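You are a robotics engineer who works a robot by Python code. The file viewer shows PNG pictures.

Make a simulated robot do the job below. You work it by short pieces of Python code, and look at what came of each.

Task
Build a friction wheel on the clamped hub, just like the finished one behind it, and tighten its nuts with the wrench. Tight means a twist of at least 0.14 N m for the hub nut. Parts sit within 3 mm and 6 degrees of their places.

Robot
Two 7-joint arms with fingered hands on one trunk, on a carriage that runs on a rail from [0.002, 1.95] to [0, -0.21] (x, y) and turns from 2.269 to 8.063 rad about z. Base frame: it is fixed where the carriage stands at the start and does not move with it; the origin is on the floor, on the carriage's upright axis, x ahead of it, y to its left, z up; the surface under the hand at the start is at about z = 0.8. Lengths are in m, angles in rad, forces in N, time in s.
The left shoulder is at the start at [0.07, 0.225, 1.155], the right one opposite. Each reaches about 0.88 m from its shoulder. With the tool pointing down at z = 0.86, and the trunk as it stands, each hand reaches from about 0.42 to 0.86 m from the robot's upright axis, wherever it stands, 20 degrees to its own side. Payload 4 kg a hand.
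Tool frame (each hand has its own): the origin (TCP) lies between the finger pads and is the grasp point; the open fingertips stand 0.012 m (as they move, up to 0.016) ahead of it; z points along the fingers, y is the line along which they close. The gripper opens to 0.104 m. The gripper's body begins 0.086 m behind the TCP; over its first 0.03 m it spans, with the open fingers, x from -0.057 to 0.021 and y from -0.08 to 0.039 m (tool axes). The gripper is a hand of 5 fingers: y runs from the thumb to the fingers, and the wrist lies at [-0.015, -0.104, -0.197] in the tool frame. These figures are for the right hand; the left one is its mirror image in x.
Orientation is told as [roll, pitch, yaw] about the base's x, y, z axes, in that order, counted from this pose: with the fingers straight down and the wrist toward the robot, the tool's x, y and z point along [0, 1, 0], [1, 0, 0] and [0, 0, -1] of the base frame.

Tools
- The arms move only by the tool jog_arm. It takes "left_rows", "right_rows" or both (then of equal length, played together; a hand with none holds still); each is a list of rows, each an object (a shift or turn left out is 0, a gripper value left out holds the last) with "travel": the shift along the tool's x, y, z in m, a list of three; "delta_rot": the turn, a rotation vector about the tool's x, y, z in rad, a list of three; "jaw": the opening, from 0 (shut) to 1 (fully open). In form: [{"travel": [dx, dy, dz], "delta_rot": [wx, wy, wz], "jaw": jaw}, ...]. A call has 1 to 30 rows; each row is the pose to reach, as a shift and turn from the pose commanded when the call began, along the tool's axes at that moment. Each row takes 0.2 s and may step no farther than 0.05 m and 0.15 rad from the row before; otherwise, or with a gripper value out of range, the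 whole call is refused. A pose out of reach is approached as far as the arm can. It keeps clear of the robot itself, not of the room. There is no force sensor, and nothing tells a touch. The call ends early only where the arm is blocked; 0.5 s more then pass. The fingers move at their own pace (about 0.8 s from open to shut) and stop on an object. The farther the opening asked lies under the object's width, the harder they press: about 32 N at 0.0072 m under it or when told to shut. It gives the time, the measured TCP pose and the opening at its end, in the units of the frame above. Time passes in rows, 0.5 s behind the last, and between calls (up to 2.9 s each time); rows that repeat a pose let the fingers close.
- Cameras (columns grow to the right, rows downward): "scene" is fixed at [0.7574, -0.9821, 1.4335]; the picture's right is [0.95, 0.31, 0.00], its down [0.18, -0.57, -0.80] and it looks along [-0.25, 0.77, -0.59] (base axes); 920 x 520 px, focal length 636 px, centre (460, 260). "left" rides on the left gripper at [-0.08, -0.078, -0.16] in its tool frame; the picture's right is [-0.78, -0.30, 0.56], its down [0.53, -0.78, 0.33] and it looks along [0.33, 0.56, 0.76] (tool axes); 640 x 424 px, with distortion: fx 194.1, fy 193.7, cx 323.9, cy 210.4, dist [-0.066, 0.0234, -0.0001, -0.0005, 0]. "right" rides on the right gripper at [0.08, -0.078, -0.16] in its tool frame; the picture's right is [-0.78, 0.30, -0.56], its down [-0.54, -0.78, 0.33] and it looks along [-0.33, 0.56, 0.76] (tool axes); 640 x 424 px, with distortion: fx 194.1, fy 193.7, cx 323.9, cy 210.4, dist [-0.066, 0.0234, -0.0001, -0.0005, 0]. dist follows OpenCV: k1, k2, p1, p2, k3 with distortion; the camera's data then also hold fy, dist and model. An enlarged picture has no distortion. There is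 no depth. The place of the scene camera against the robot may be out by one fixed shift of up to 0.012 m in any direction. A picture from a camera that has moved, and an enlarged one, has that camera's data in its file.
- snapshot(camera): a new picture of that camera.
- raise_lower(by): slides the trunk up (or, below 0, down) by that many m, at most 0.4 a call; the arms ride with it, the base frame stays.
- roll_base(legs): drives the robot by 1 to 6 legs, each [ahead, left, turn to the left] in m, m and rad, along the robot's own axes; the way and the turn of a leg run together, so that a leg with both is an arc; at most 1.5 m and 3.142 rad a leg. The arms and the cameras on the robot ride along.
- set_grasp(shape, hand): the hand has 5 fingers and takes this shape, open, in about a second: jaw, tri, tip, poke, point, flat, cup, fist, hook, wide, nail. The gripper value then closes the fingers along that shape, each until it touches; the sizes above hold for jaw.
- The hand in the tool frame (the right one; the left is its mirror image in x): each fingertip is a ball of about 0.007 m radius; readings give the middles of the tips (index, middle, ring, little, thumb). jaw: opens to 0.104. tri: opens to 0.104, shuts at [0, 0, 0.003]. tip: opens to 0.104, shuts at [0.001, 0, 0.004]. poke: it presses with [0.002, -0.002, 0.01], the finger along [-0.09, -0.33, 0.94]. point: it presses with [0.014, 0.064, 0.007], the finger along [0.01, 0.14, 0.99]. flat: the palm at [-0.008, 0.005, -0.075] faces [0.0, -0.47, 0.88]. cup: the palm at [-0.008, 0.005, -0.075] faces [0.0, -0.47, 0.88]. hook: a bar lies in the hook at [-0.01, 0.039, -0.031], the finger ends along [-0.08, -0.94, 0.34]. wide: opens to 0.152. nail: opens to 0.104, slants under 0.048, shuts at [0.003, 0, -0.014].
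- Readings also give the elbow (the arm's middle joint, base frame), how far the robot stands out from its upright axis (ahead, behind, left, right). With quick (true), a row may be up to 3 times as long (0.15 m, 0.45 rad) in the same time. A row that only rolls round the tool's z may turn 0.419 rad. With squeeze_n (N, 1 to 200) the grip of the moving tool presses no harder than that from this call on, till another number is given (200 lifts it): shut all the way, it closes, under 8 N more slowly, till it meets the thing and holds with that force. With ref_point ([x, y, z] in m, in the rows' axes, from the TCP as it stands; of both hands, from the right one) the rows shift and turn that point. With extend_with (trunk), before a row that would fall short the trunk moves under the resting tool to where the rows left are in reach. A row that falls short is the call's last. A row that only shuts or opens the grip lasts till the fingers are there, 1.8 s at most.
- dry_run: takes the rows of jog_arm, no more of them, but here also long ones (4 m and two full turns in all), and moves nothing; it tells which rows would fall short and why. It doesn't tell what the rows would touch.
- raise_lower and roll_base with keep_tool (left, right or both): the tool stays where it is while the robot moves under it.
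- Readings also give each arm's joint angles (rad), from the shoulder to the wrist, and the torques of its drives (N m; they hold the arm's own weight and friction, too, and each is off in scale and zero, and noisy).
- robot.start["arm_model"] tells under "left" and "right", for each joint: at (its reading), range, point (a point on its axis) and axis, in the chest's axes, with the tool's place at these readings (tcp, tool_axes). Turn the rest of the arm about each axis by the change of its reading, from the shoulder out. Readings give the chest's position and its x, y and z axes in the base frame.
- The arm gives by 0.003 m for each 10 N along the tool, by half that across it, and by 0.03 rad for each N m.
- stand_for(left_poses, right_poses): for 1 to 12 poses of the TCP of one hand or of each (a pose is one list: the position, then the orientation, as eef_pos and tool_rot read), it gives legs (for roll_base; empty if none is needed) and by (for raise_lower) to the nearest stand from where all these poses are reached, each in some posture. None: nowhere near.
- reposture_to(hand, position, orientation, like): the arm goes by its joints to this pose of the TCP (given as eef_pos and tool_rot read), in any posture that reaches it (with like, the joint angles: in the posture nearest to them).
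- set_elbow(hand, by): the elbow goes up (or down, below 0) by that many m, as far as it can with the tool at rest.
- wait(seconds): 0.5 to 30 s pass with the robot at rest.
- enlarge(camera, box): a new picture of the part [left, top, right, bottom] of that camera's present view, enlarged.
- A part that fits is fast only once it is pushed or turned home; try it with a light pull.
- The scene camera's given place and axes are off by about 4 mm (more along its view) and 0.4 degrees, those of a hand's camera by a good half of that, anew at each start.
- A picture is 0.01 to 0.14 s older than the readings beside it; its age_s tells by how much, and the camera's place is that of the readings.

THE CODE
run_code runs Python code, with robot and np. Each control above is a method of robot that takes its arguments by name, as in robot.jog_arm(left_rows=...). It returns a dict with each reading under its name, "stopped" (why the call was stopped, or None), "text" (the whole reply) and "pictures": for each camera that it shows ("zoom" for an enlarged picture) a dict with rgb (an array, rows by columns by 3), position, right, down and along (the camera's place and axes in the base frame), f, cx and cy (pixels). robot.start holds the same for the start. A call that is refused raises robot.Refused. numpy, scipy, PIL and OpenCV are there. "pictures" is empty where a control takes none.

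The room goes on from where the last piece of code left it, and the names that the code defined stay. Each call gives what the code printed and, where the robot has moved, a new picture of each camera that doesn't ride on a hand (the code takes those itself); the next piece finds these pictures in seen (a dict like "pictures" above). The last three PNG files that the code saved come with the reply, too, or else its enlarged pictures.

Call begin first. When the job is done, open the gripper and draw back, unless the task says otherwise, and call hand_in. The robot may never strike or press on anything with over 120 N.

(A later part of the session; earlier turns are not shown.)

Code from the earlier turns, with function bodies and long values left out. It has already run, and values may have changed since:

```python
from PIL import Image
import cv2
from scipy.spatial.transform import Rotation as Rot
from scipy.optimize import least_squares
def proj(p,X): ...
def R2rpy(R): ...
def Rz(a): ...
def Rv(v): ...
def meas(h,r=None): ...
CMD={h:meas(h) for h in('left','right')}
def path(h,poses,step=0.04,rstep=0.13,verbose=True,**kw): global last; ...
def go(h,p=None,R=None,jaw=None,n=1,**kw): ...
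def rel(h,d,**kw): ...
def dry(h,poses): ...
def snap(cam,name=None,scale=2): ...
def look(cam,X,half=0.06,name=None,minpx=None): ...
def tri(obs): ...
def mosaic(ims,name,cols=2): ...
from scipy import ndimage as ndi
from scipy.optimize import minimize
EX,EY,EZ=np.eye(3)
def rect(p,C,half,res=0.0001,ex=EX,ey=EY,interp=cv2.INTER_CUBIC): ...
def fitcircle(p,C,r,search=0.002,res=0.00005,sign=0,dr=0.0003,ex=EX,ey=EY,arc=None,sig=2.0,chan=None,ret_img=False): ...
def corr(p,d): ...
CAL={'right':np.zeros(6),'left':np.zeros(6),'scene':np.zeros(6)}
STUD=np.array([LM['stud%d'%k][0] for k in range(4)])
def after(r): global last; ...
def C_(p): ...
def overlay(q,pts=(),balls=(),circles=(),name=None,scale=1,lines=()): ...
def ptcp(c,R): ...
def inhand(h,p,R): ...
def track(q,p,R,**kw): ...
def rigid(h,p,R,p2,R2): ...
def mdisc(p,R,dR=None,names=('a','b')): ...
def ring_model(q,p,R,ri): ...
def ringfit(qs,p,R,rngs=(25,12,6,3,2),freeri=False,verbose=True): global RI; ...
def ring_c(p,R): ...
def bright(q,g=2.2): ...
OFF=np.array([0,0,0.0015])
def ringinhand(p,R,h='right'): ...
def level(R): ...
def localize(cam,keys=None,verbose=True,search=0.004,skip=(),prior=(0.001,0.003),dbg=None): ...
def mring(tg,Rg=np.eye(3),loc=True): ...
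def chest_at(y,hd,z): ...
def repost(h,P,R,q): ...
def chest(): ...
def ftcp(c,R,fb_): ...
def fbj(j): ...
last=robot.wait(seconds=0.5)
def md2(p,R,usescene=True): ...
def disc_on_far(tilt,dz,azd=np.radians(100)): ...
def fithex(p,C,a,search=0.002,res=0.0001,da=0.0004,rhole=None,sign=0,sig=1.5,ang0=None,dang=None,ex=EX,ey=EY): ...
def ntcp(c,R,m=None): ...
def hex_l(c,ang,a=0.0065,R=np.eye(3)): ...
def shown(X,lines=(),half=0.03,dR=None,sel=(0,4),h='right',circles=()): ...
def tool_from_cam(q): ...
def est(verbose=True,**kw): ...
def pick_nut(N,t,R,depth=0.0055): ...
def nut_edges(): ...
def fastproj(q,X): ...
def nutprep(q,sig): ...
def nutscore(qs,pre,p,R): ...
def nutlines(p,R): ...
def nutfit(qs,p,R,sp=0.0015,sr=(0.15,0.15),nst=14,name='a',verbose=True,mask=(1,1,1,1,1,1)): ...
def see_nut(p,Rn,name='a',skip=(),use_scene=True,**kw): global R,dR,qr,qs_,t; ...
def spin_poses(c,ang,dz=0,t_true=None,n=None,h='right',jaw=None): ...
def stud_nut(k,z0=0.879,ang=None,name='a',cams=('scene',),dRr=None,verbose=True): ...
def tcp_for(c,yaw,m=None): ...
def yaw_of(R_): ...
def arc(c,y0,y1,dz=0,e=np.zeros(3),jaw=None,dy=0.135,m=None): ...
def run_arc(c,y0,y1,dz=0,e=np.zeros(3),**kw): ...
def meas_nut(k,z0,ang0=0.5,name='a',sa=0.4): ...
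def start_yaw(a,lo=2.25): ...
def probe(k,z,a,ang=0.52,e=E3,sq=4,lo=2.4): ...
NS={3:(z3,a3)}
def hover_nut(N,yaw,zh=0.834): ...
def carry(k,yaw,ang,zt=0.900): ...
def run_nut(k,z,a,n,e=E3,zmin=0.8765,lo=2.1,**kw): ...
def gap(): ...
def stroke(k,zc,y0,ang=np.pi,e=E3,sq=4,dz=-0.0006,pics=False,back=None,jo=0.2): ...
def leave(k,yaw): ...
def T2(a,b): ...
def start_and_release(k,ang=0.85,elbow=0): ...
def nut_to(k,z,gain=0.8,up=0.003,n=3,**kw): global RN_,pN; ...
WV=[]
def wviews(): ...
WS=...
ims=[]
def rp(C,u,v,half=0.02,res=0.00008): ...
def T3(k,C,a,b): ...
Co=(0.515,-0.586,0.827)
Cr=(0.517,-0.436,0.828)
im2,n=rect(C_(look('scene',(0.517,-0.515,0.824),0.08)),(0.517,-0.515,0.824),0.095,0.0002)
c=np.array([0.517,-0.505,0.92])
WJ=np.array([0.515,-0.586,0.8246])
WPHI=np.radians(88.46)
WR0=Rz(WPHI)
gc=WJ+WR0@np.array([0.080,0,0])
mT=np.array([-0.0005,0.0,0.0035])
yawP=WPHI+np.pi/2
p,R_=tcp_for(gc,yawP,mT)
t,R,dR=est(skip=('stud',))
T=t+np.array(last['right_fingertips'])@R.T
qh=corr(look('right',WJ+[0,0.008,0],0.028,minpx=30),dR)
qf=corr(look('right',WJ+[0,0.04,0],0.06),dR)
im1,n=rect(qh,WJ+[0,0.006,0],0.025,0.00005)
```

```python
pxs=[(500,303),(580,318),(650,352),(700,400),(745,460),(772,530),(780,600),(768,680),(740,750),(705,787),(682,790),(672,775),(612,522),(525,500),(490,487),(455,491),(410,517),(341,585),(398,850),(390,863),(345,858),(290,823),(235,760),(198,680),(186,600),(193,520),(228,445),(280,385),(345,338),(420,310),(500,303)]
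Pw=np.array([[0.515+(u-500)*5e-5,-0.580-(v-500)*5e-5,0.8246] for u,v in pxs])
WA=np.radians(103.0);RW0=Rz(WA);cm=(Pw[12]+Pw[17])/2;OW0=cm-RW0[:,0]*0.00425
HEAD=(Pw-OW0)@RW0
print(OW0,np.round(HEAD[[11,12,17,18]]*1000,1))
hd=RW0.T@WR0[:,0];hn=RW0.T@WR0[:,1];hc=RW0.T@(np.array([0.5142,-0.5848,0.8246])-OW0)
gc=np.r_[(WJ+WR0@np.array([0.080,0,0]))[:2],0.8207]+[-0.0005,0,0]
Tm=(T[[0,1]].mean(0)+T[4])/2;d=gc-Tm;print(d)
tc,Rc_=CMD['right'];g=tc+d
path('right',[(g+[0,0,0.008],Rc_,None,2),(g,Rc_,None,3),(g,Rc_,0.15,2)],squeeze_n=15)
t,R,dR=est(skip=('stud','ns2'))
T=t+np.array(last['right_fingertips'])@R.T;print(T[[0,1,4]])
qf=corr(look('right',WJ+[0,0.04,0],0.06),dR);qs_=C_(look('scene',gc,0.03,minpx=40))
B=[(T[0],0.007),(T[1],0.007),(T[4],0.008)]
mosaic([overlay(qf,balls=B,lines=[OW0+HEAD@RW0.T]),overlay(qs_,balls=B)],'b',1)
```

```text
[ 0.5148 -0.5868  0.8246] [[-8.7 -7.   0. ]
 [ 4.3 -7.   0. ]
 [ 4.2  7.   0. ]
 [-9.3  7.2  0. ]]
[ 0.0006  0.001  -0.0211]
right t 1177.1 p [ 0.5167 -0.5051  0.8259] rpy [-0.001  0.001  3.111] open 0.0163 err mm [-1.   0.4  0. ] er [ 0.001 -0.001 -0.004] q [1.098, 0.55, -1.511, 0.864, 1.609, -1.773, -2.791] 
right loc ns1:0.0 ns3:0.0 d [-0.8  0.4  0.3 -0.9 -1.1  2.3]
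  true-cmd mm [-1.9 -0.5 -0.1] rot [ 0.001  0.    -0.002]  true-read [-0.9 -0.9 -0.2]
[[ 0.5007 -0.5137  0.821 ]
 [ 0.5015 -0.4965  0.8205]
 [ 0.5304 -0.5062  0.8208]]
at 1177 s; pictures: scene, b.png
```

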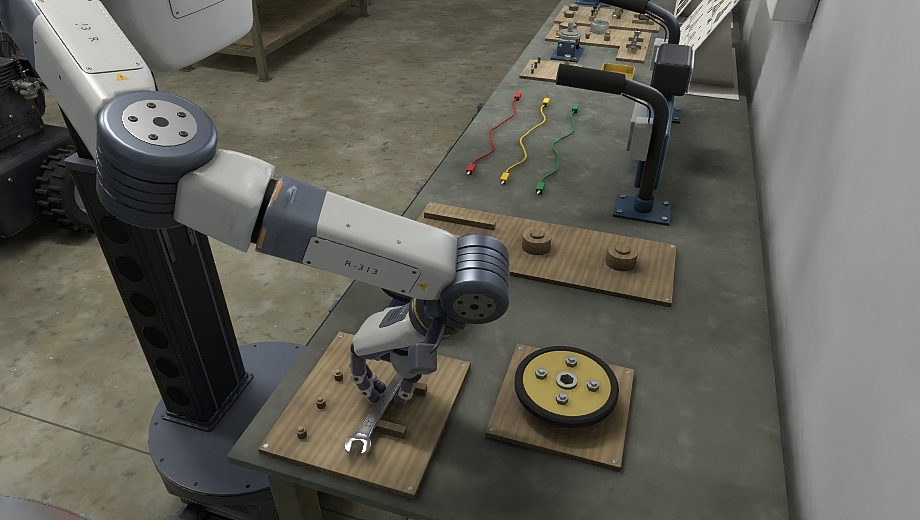

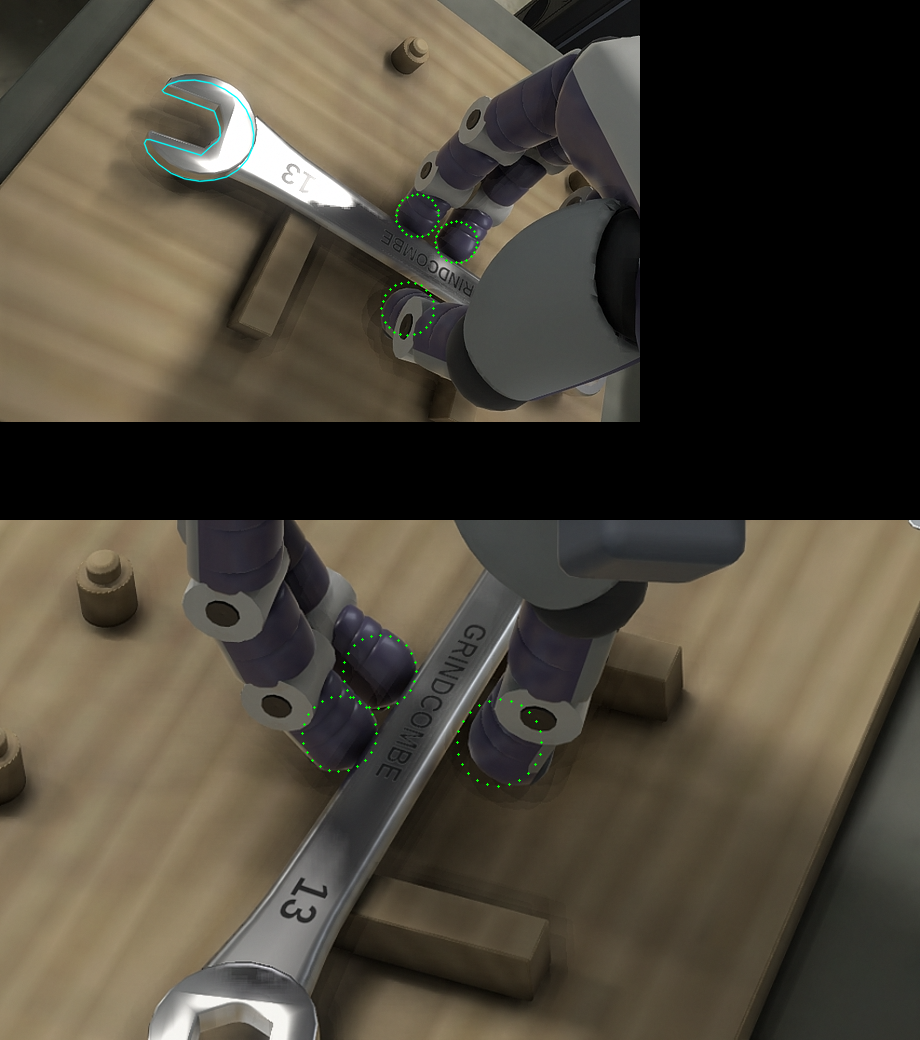

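```python
tc,Rc_=CMD['right']
path('right',[(tc+[-0.0007,0,0],Rc_,0.0,1)],squeeze_n=15)
print(last['right_fingertips'])
def hv(): 
    t_,R_=meas('right');return look('right',t_+R_@np.array([0.045,0,0.003]),0.06)
ims=[hv()['rgb']]
rel('right',[0,0,0.006],n=3);print(last['right_fingertips'])
ims.append(hv()['rgb'])
last=robot.wait(seconds=4);print(last['right_fingertips'])
ims.append(hv()['rgb'])
ims.append(cv2.resize(look('scene',gc,0.06)['rgb'],(746,422)))
mosaic(ims,'a',2)
```

```text
right t 1177.9 p [ 0.5164 -0.505   0.8262] rpy [-0.001 -0.001  3.111] open 0.007 err mm [-0.6  0.5  0.3] er [ 0.001  0.001 -0.004] q [1.098, 0.552, -1.511, 0.866, 1.609, -1.773, -2.789] 
[[0.0088, 0.009, 0.0043], [-0.0081, 0.0081, 0.0052], [-0.0246, -0.0065, -0.0557], [-0.0359, -0.0078, -0.0605], [-0.0002, -0.0175, 0.0043]]
right t 1179.0 p [ 0.5159 -0.505   0.8329] rpy [-0.003  0.001  3.111] open 0.0059 err mm [-1.1  0.5  1. ] er [ 0.003 -0.001 -0.004] q [1.103, 0.567, -1.506, 0.897, 1.611, -1.782, -2.773] 
[[0.0084, 0.0092, 0.0049], [-0.0091, 0.0087, 0.0046], [-0.0253, -0.0067, -0.0628], [-0.036, -0.0078, -0.0695], [-0.0006, -0.0147, 0.0036]]
[[0.0084, 0.0087, 0.0036], [-0.0091, 0.0087, 0.0046], [-0.0249, -0.0055, -0.0651], [-0.0366, -0.0056, -0.0702], [-0.0006, -0.0147, 0.0036]]
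at 1183 s; pictures: scene, a.png
```

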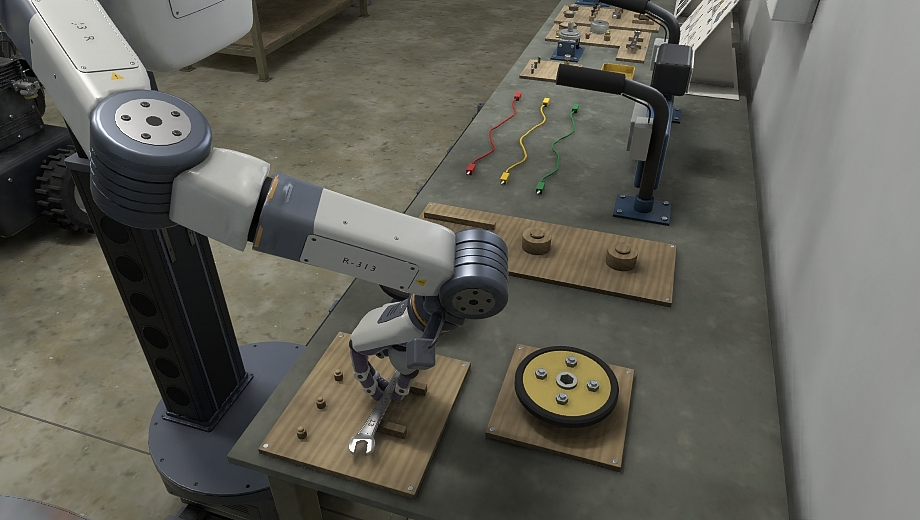

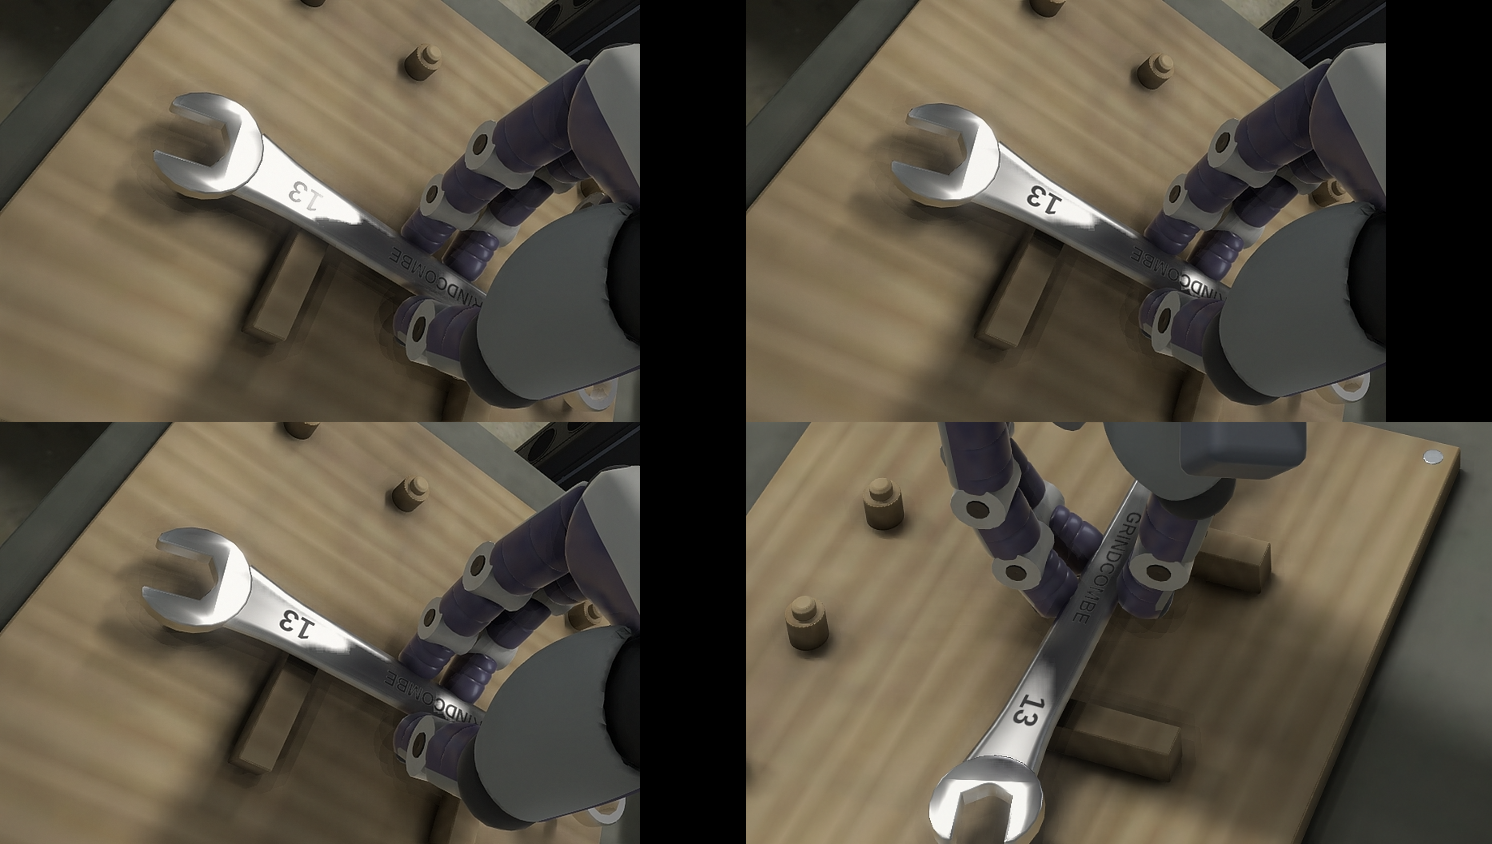

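```python
# reference top view of the handle in the wrench frame
hdx=RW0@hd
im,n=rect(WV[0]['full'],OW0+RW0@(hc+hd*0.075)-[0,0,0.0006],0.09,0.0001,ex=RW0@hd,ey=RW0@hn)
Image.fromarray(im[n-200:n+200]).save('a.png');print(n,hc,hd)
```

```text
900 [0.0021 0.0001 0.    ] [ 0.968  -0.2511  0.    ]
at 1183 s; pictures: a.png
```

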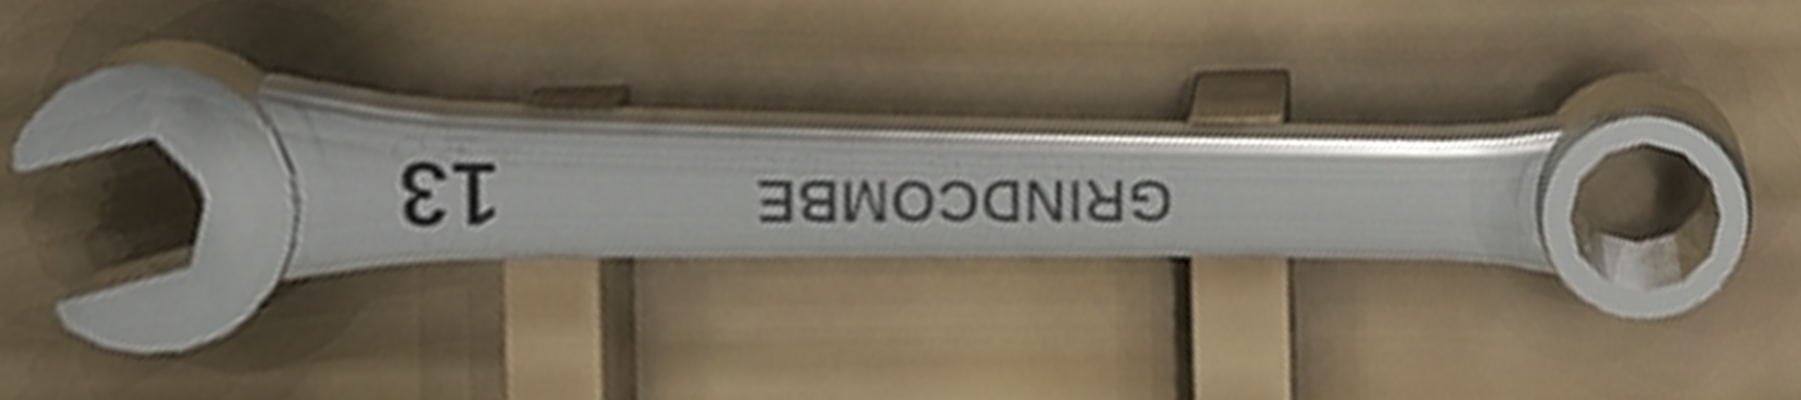

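```python
def poly_edges(P,ds=0.0005,w=1.0,side=False):
    o=[]
    for a,b in zip(P[:-1],P[1:]):
        L=np.linalg.norm(b-a)
        if L<1e-6: continue
        k=max(1,int(round(L/ds)));tt=(b-a)/L;nn=np.cross(EZ,tt)
        for i in range(k): o.append((a+(b-a)*(i+0.5)/k,tt,nn if side else EZ,nn if side else EZ,w*L/k/ds))
    return o
def pack(E): return [np.array([e[i] for e in E]) for i in range(5)]
def escore(E,qs,pre,p,R):
    P,T_,F1,F2,W=E;X=p+P@R.T;tot=0
    for q,(J,m) in zip(qs,pre):
        v=q['position']-X;v/=np.linalg.norm(v,axis=1)[:,None]
        vis=np.clip(((F1@R.T)*v).sum(1)*8,0,1)
        uv=fastproj(q,X);t2=fastproj(q,X+0.0002*T_@R.T)-uv;L=np.linalg.norm(t2,axis=1);t2/=L[:,None]
        co=[uv[:,1]-0.5,uv[:,0]-0.5];a,b,c,mm=[ndi.map_coordinates(I,co,order=1) for I in J+[m]]
        gn=np.sqrt(np.maximum(a*t2[:,1]**2-2*b*t2[:,0]*t2[:,1]+c*t2[:,0]**2,0));gt=np.sqrt(np.maximum(a*t2[:,0]**2+2*b*t2[:,0]*t2[:,1]+c*t2[:,1]**2,0))
        tot+=(np.sqrt(np.maximum(gn-1.2*gt,0)+1e-4)*vis*mm*W).sum()/100
    return tot
Eh=poly_edges(HEAD)+poly_edges(np.vstack([HEAD[1:-2]])-[0,0,0.005],w=0.5,side=True)
def wfit(qs,p,R,sp=0.001,sr=(0.05,0.02,0.02),piv=0.06,E=None,mask=(1,1,1,1,1,1),nst=5,nr=250,name='a',verbose=True,show_=None):
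    E=WE if E is None else E
    rg=np.random.default_rng(1);mask=np.array(mask,bool);sc=np.array([1e-3]*3+[0.06,0.02,0.02]);pv=np.array([piv*0.968,-piv*0.251,0])*0
    Hh=np.array([hd,hn,EZ]).T
    def un(x):
        y=np.zeros(6);y[mask]=x;y=y*sc;return p+y[:3],R@Rv(Hh@y[3:])
    px=[q['f']/np.linalg.norm(q['position']-p)*1e-3 for q in qs]
    sd=(np.array([sp]*3+list(sr))/sc)[mask];n=mask.sum()
    pre=[nutprep(q,max(1,0.4*k)) for q,k in zip(qs,px)]
    X=np.vstack([np.zeros(n),rg.normal(size=(nr,n))*sd]);v=np.array([escore(E,qs,pre,*un(x)) for x in X])
    def opt(x,pre,st_,it):
        o=minimize(lambda x:-escore(E,qs,pre,*un(x)),x,method='Nelder-Mead',options=dict(initial_simplex=x+np.vstack([np.zeros(n),np.eye(n)*st_]),xatol=0.01,fatol=1e-4,maxfev=it));return o.fun,o.x
    c=sorted([opt(X[i],pre,0.6,260) for i in np.argsort(-v)[:nst]],key=lambda c:c[0])
    pre=[nutprep(q,max(0.9,0.13*k)) for q,k in zip(qs,px)]
    f,x=min([opt(c_[1],pre,0.2,350) for c_ in c[:2]],key=lambda c:c[0])
    p2,R2=un(x)
    if verbose: print('wrench',np.round(p2,4),'jaw back %.1f'%np.degrees(np.arctan2(R2[1,0],R2[0,0])),'handle rise %.1f'%np.degrees((R2@hd)[2]),'roll %.1f'%np.degrees((R2@hn)[2]),'score %.2f'%-f)
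    if name:
        mosaic([overlay(q,lines=[p2+L_@R2.T for L_ in WL],scale=800/q['rgb'].shape[1]) for q in qs],name,2)
    return p2,R2
WL=[HEAD];WE=pack(Eh)
pr,Rr=wfit([WV[0]['open']],OW0,RW0,sr=(0,0,0.01),mask=(1,1,0,0,0,1),name=None)
q=WV[0]['full'];res=0.0001;Cc=pr+RW0@(hc+hd*0.075)-[0,0,0.0004]
im,n=rect(q,Cc,0.09,res,ex=RW0@hd,ey=RW0@hn)
g_=ndi.gaussian_filter(im.astype(float).mean(2),1.0);Eg=[];WL=[HEAD]
for (u0,u1,v0,v1,th) in ((385,515,-52,42,95),(745,1190,-32,32,112)):
    M=np.zeros(g_.shape,np.uint8);M[n+v0:n+v1,u0:u1]=g_[n+v0:n+v1,u0:u1]<th
    for cn in cv2.findContours(M,cv2.RETR_LIST,cv2.CHAIN_APPROX_NONE)[0]:
        if len(cn)<25: continue
        cn=cv2.approxPolyDP(cn,1.2,True)[:,0].astype(float);cn=np.vstack([cn,cn[:1]])
        P_=(Cc+np.outer((cn[:,0]-n)*res,RW0@hd)-np.outer((cn[:,1]-n)*res,RW0@hn)-pr)@RW0
        WL.append(P_);Eg+=poly_edges(P_,ds=0.0007,w=0.7)
RC=(fitcircle(WV[0]['ring'],np.array([0.5187,-0.4355,0.8267]),0.0100,search=0.002,res=0.0001,dr=0)[0]-pr)@RW0
th=np.linspace(0,2*np.pi,37);Er=[]
for r_ in (0.0100,0.0073):
    P_=RC+r_*np.c_[np.cos(th),-np.sin(th),0*th];WL.append(P_);Er+=poly_edges(P_,ds=0.0008,w=0.7)
WE=pack(Eh+Eg+Er);print(len(WE[0]),RC)
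def wviews(p,Rw,cams=('right','scene'),dL=None):
    qs=[]
    for c in cams:
        if c=='scene': qs+=[C_(look('scene',p+Rw@(hd*0.07),0.075,minpx=40))]
        else: 
            d_=dR if c=='right' else dL
            qs+=[corr(look(c,p+Rw@(hd*0.008),0.024,minpx=30),d_),corr(look(c,p+Rw@(hd*0.055),0.045,minpx=30),d_)]
    return qs
t,R,dR=est(skip=('stud','ns2'))
pW,RW=wfit(wviews(OW0+[0.003,0,0.006],RW0),OW0+[0.003,0,0.006],Rz(0.02)@RW0,sp=0.002,sr=(0.06,0.03,0.03),nr=600,nst=8)
print('in tool',np.round(R.T@(pW-t),4))
```

```text
wrench [ 0.5152 -0.5866  0.8246] jaw back 103.8 handle rise 0.0 roll 0.0 score 0.82
1025 [ 0.1464 -0.0373  0.0021]
right loc ns1:0.3 ns3:0.1 fs3:0.1 d [ 0.6 -0.4  0.3 -0.2 -1.7 -0.4]
  true-cmd mm [-2.6 -0.4 -0.1] rot [ 0.001  0.001 -0.002]  true-read [-1.5 -0.9 -0.9]
wrench [ 0.518  -0.5869  0.827 ] jaw back 103.9 handle rise 3.0 roll -3.0 score 4.14
in tool [ 0.0808 -0.0059  0.0032]
at 1183 s; pictures: a.png
```

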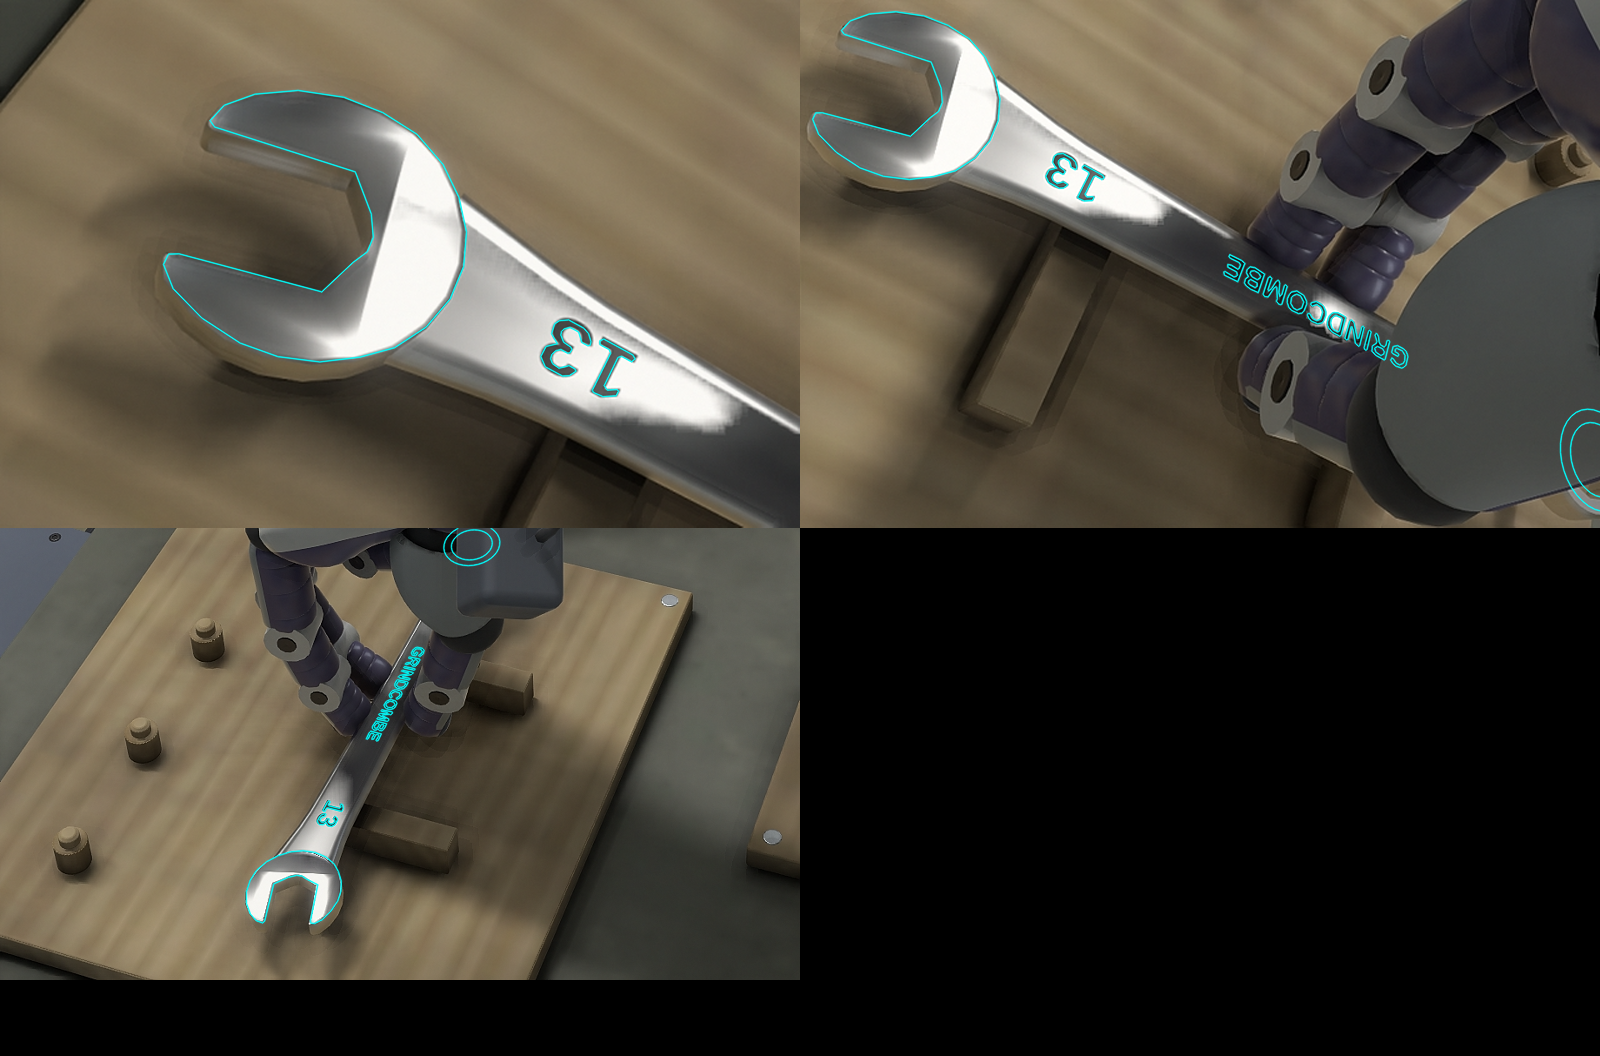

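```python
def wR(back,rise=0.025,roll=0.0):
    Hh=np.array([hd,hn,EZ]).T
    return Rz(back)@Rv(Hh@np.array([roll,-rise,0]))
def w_hand(p2,R2):
    """commanded hand pose that takes the wrench from its measured pose to (p2,R2)"""
    tc,Rc_=CMD['right'];D=R2@RW.T
    return p2+D@(t-pW)+(tc-t),D@Rc_
def back_of(k,near):
    a=NS[k][1]+np.pi/6;return a+np.round((near-a)/(np.pi/3))*np.pi/3
b1=back_of(1,np.radians(77));print(np.degrees(b1),(wR(b1)@hd))
Rt=wR(b1);pt=np.r_[STUD[1][:2],0.895]+Rz(b1)@[0.014,0,0]
g,Rg=w_hand(pt,Rt);print(g,R2rpy(Rg))
tc,Rc_=CMD['right']
print(dry('right',[(np.r_[tc[:2],0.92],Rc_,None),(np.r_[g[:2],0.92],Rg,None),(g-[0,0,0.02],Rg,None)])[:300])
path('right',[(np.r_[tc[:2],0.92],Rc_,None,6),(np.r_[g[:2],0.92],Rg,None,12),(g,Rg,None,3)])
print(last['right_fingertips'])
def localize2(cam,ks=(0,1,2,3),prior=(0.001,0.003),search=0.0012,verbose=True,lm=True):
    d0=localize(cam,skip=('stud',),verbose=False,prior=prior,search=max(0.004,search*2)) if lm else CAL[cam].copy()
    p=corr(snap(cam),d0);H,W=p['rgb'].shape[:2];O=[]
    for k in ks:
        X=np.r_[STUD[k][:2],0.8752];u,v=proj(p,X)[0]
        if (X-p['position'])@p['along']<0.05 or not(14<u<W-14 and 14<v<H-14): continue
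        z=look(cam,X,0.014,minpx=30);q=corr(z,d0)
        pn,Rn=nutfit([q],X,Rz(NS[k][1]),sp=search,sr=(0.01,0.02),mask=(1,1,0,0,0,0),name=None,verbose=False,nst=3)
        px=q['f']/np.linalg.norm(q['position']-X)*1e-3
        s=nutscore([q],[nutprep(q,max(0.9,0.14*px))],pn,Rn)
        if s>0.24: O.append((z,X,proj(q,pn)[0],k,s,px))
    if not O: print('no nuts seen');return d0
    def f(x):
        r=np.concatenate([(proj(corr(z,d0+x),X)[0]-uv)/(0.15*px) for z,X,uv,k,s,px in O]);r=np.sign(r)*np.sqrt(4*np.log1p(r*r/4))
        return np.r_[r,x[:3]/0.0008,x[3:]/0.002]
    x=least_squares(f,np.zeros(6),x_scale=1e-3).x
    if verbose: print(cam,'nuts',' '.join('%d:%.2f/%.2f'%(k,s,np.linalg.norm(proj(corr(z,d0+x),X)[0]-uv)/px) for z,X,uv,k,s,px in O),'d',np.round(x*1000,1))
    return d0+x
def est2(**kw):
    d=localize2('right',**kw);t,R=tool_from_cam(corr(snap('right'),d));tc,Rcm=CMD['right']
    print('  true-cmd mm',np.round((t-(tc-OFF))*1000,1),'rot',np.round(Rot.from_matrix(R@Rcm.T).as_rotvec(),3))
    return t,R,d
t,R,dR=est2()
pW,RW=wfit(wviews(pt,Rt),pt,Rt,sp=0.002,sr=(0.06,0.03,0.03),nr=600,nst=6)
print('in tool',np.round(R.T@(pW-t),4),'off',np.round((pW-pt)*1000,1))
```

```text
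76.75113465188358 [0.4661 0.8844 0.025 ]
[ 0.5279 -0.1914  0.8979] [ 0.0278 -0.052   2.6422]
every row is in reach
right fingertips at the last pose, as now bent (base frame): [[0.517, -0.194, 0.875], [0.524, -0.179, 0.874], [0.548, -0.171, 0.942], [0.555, -0.161, 0.946], [0.54, -0.198, 0.874]]
right t 1187.8 p [ 0.5288 -0.1918  0.8969] rpy [ 0.026 -0.053  2.645] open 0.0047 err mm [ 0.9 -0.4 -1. ] er [0.002 0.    0.003] q [1.171, 0.058, -1.393, 0.745, 1.822, -1.679, -1.97] 
[[0.0086, 0.0086, 0.0048], [-0.0084, 0.0078, 0.0038], [-0.0255, -0.0039, -0.0646], [-0.0367, -0.0047, -0.0696], [-0.0007, -0.0157, 0.003]]
right nuts 0:0.36/0.17 1:0.40/0.33 2:0.37/0.19 3:0.35/0.26 d [-0.2  0.2  0.3 -1.1  0.7  2. ]
  true-cmd mm [-0.1 -0.1 -0.5] rot [ 0.002  0.001 -0.   ]
wrench [ 0.4957 -0.2662  0.8936] jaw back 78.1 handle rise 1.6 roll 1.8 score 4.49
in tool [ 0.0809 -0.0077  0.004 ] off [ 4.1 -0.6 -1.4]
at 1188 s; pictures: scene, a.png
```

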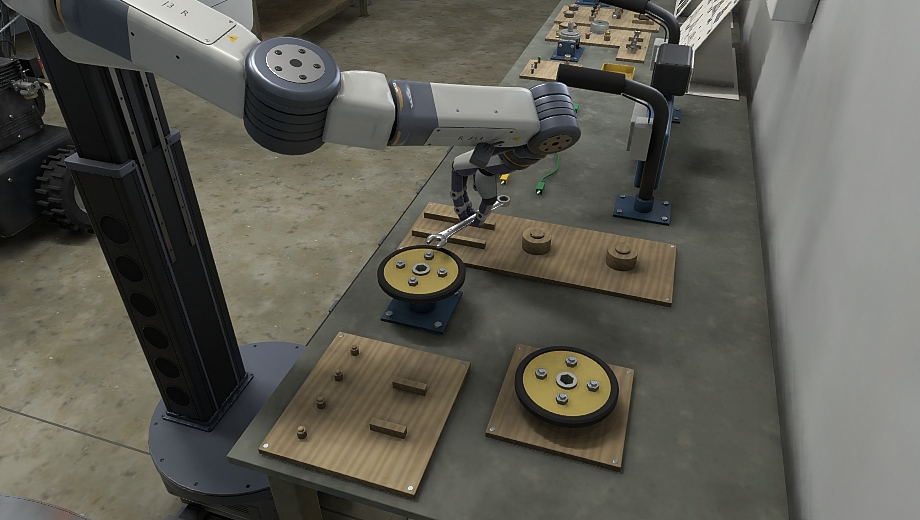

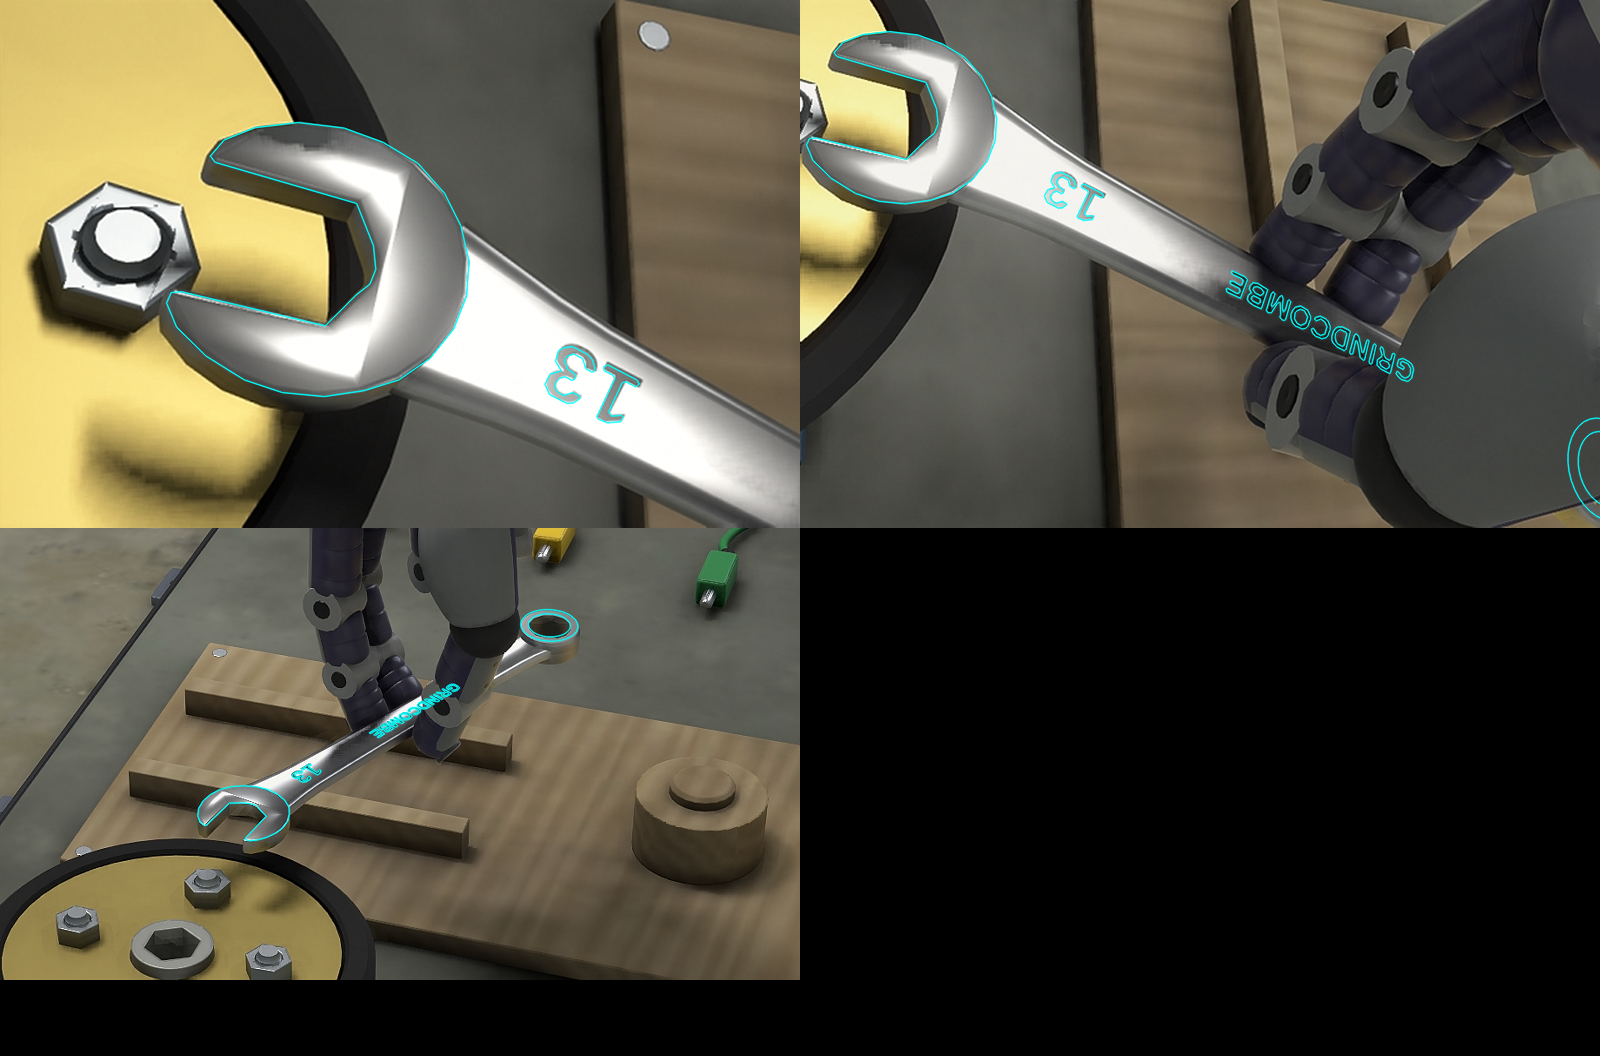

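```python
def w_rel(k):
    b=np.arctan2(RW[1,0],RW[0,0]);bb=back_of(k,b);d=Rz(bb).T@(pW-np.r_[STUD[k][:2],0.8752])
    print('   jaw vs nut: back %.1f side %.1f up %.1f mm, ang %.1f'%(*(d*1000),np.degrees(b-bb)));return d,b-bb
def w_see(pt,Rt,k,name='a',cams=('right','scene'),**kw):
    global t,R,dR,pW,RW
    t,R,dR=est2(ks=[j for j in range(4) if j!=k or np.linalg.norm(pt[:2]-STUD[k][:2])>0.011])
    a=dict(sp=0.001,sr=(0.04,0.015,0.02),nr=300,nst=4);a.update(kw)
    pW,RW=wfit(wviews(pt,Rt,cams),pt,Rt,name=name,**a)
    print('   in tool',np.round(R.T@(pW-t),4));return w_rel(k)
def w_to(k,b,back,up,n=3,rise=0.025,see=True,side=0,**kw):
    global pW,RW,t,R
    Rt=wR(b,rise);pt=np.r_[STUD[k][:2],0.8752+up]+Rz(b)@[back,side,0]
    g,Rg=w_hand(pt,Rt);ok=path('right',[(g,Rg,None,n)])
    if see: return w_see(pt,Rt,k,**kw)
    D=Rt@RW.T;t=pt+D@(t-pW);R=D@R;pW,RW=pt,Rt
w_to(1,b1,0.016,0.0035,n=5)
```

```text
right t 1189.2 p [ 0.5254 -0.1884  0.8816] rpy [ 0.031 -0.026  2.617] open 0.0047 err mm [-0.5  1.2 -1. ] er [ 0.002  0.005 -0.001] q [1.161, 0.066, -1.438, 0.766, 1.833, -1.616, -1.946] 
right nuts 0:0.36/0.04 1:0.46/0.03 2:0.38/0.05 3:0.33/0.03 d [ 0.4  0.2 -0.2 -0.1  0.1  0. ]
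  true-cmd mm [-1.1 -0.1 -0.4] rot [0.003 0.004 0.   ]
wrench [ 0.4929 -0.2647  0.8791] jaw back 78.0 handle rise 1.4 roll 0.7 score 4.55
   in tool [ 0.0808 -0.0098  0.0038]
   jaw vs nut: back 15.2 side -1.1 up 3.9 mm, ang 1.2
at 1189 s; pictures: scene, a.png
```

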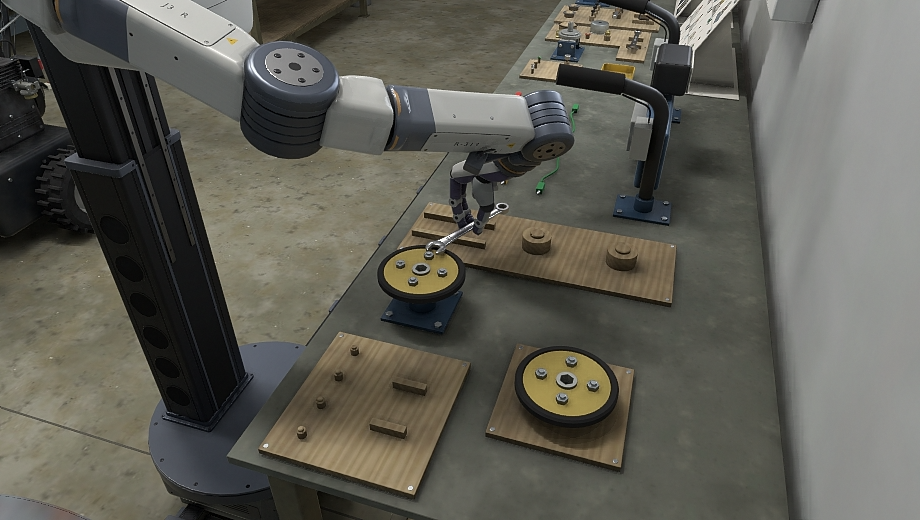

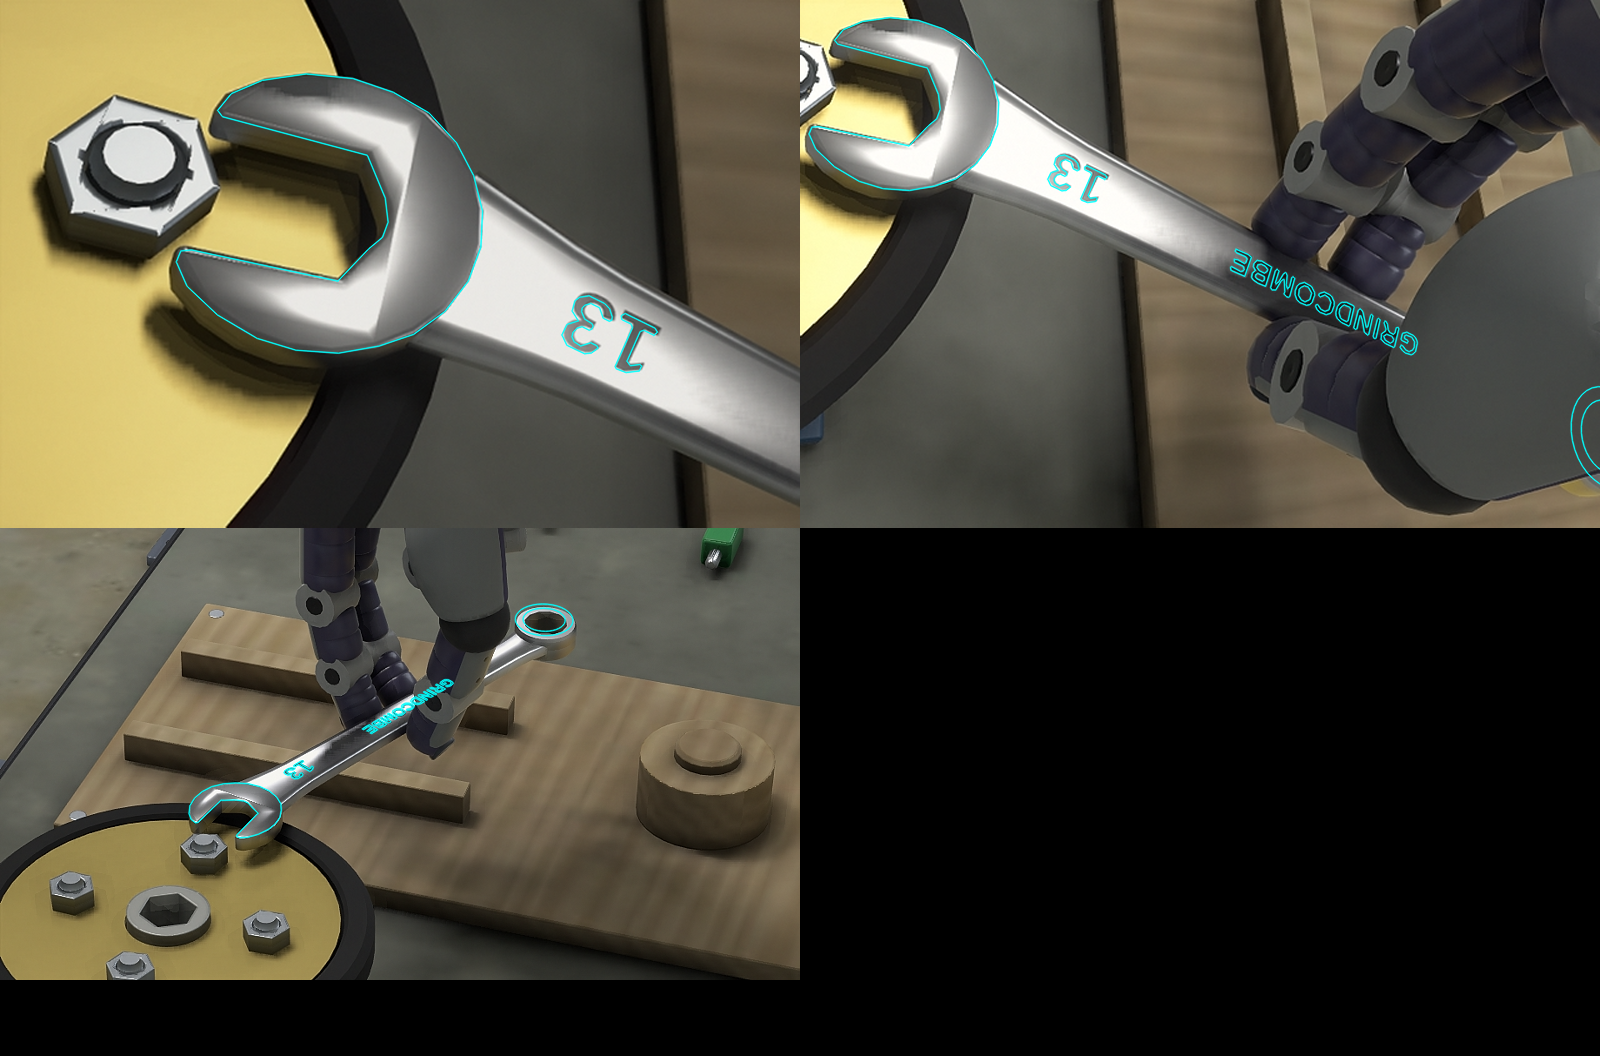

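```python
w_to(1,b1,0.0135,0.0008,n=3);print(last['right_fingertips'])
```

```text
right t 1190.3 p [ 0.5268 -0.1912  0.8785] rpy [ 0.03  -0.012  2.596] open 0.0047 err mm [ 0.7  0.5 -0.9] er [ 0.001  0.002 -0.   ] q [1.155, 0.082, -1.436, 0.791, 1.822, -1.593, -1.922] 
right nuts 0:0.36/0.05 1:0.44/0.10 2:0.38/0.23 3:0.34/0.09 d [ 0.3  0.1  0.1  0.7 -0.4 -0.7]
  true-cmd mm [-0.7 -0.3 -0.4] rot [ 0.001  0.001 -0.001]
wrench [ 0.4913 -0.2662  0.8757] jaw back 76.3 handle rise 1.2 roll 0.0 score 4.34
   in tool [ 0.0809 -0.0094  0.0041]
   jaw vs nut: back 13.4 side 0.1 up 0.5 mm, ang -0.4
[[0.0094, 0.0084, 0.0041], [-0.009, 0.0095, 0.0036], [-0.0255, -0.0039, -0.0646], [-0.0367, -0.0047, -0.0696], [-0.0007, -0.0157, 0.003]]
at 1190 s; pictures: scene, a.png
```

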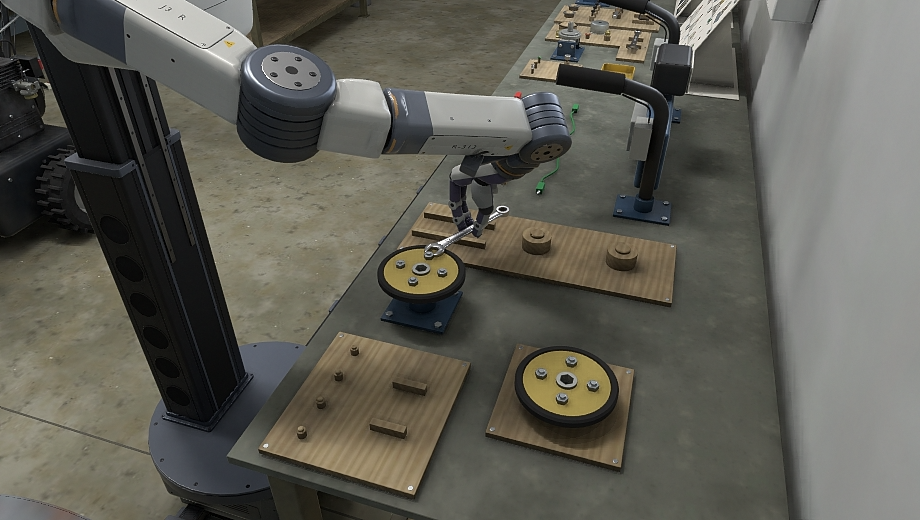

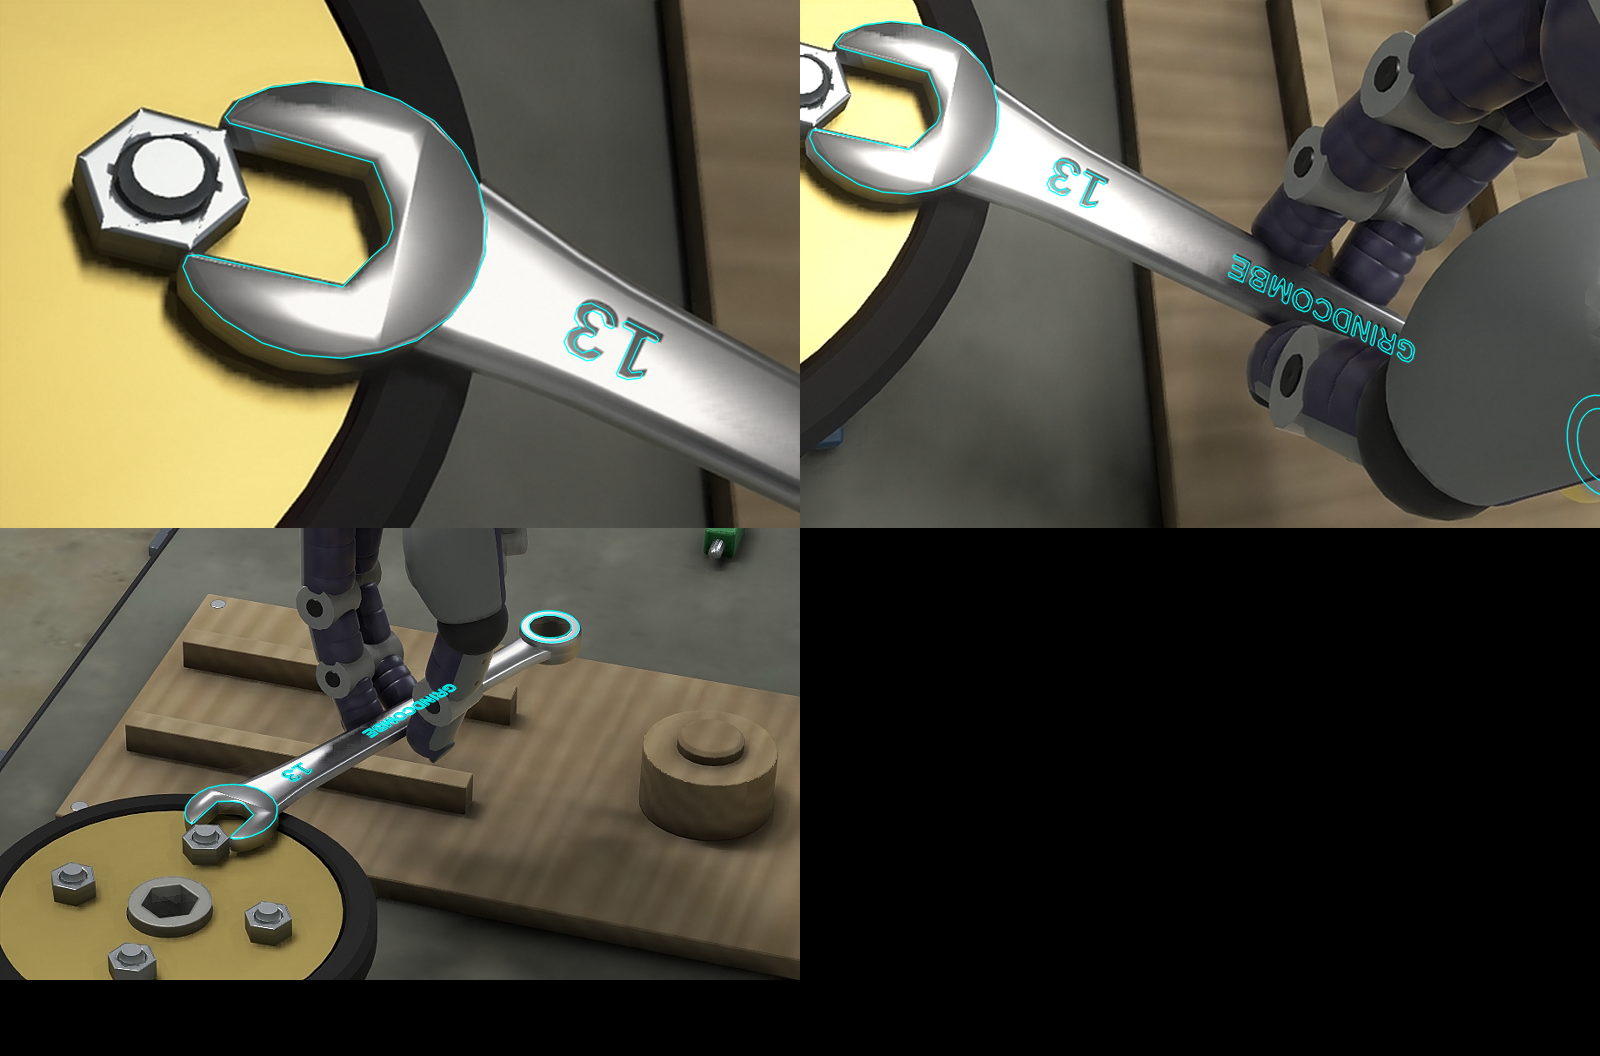

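```python
w_to(1,b1,0.0006,0.0003,n=8);print(last['right_fingertips'],last['right_joint torques'])
```

```text
right t 1192.3 p [ 0.524  -0.2032  0.8791] rpy [ 0.029 -0.014  2.606] open 0.0055 err mm [ 1.3  0.7 -0.5] er [-0.001  0.006  0.002] q [1.15, 0.122, -1.433, 0.841, 1.817, -1.599, -1.918] 
right nuts 0:0.36/0.06 2:0.36/0.11 3:0.38/0.04 d [-0.1  0.2  0.2 -0.7  0.6  0.9]
  true-cmd mm [-0.2  0.2 -0.9] rot [-0.002  0.005 -0.   ]
wrench [ 0.4889 -0.2776  0.8763] jaw back 76.5 handle rise 1.2 roll -0.6 score 4.47
   in tool [ 0.0806 -0.0089  0.0032]
   jaw vs nut: back 1.7 side -0.1 up 1.1 mm, ang -0.3
[[0.0084, 0.0083, 0.0044], [-0.009, 0.0095, 0.0036], [-0.0255, -0.0039, -0.0646], [-0.0367, -0.0047, -0.0696], [-0.0007, -0.0157, 0.003]] [18.05, -0.84, 6.51, 1.79, 0.93, -0.55, 0.04]
at 1192 s; pictures: scene, a.png
```

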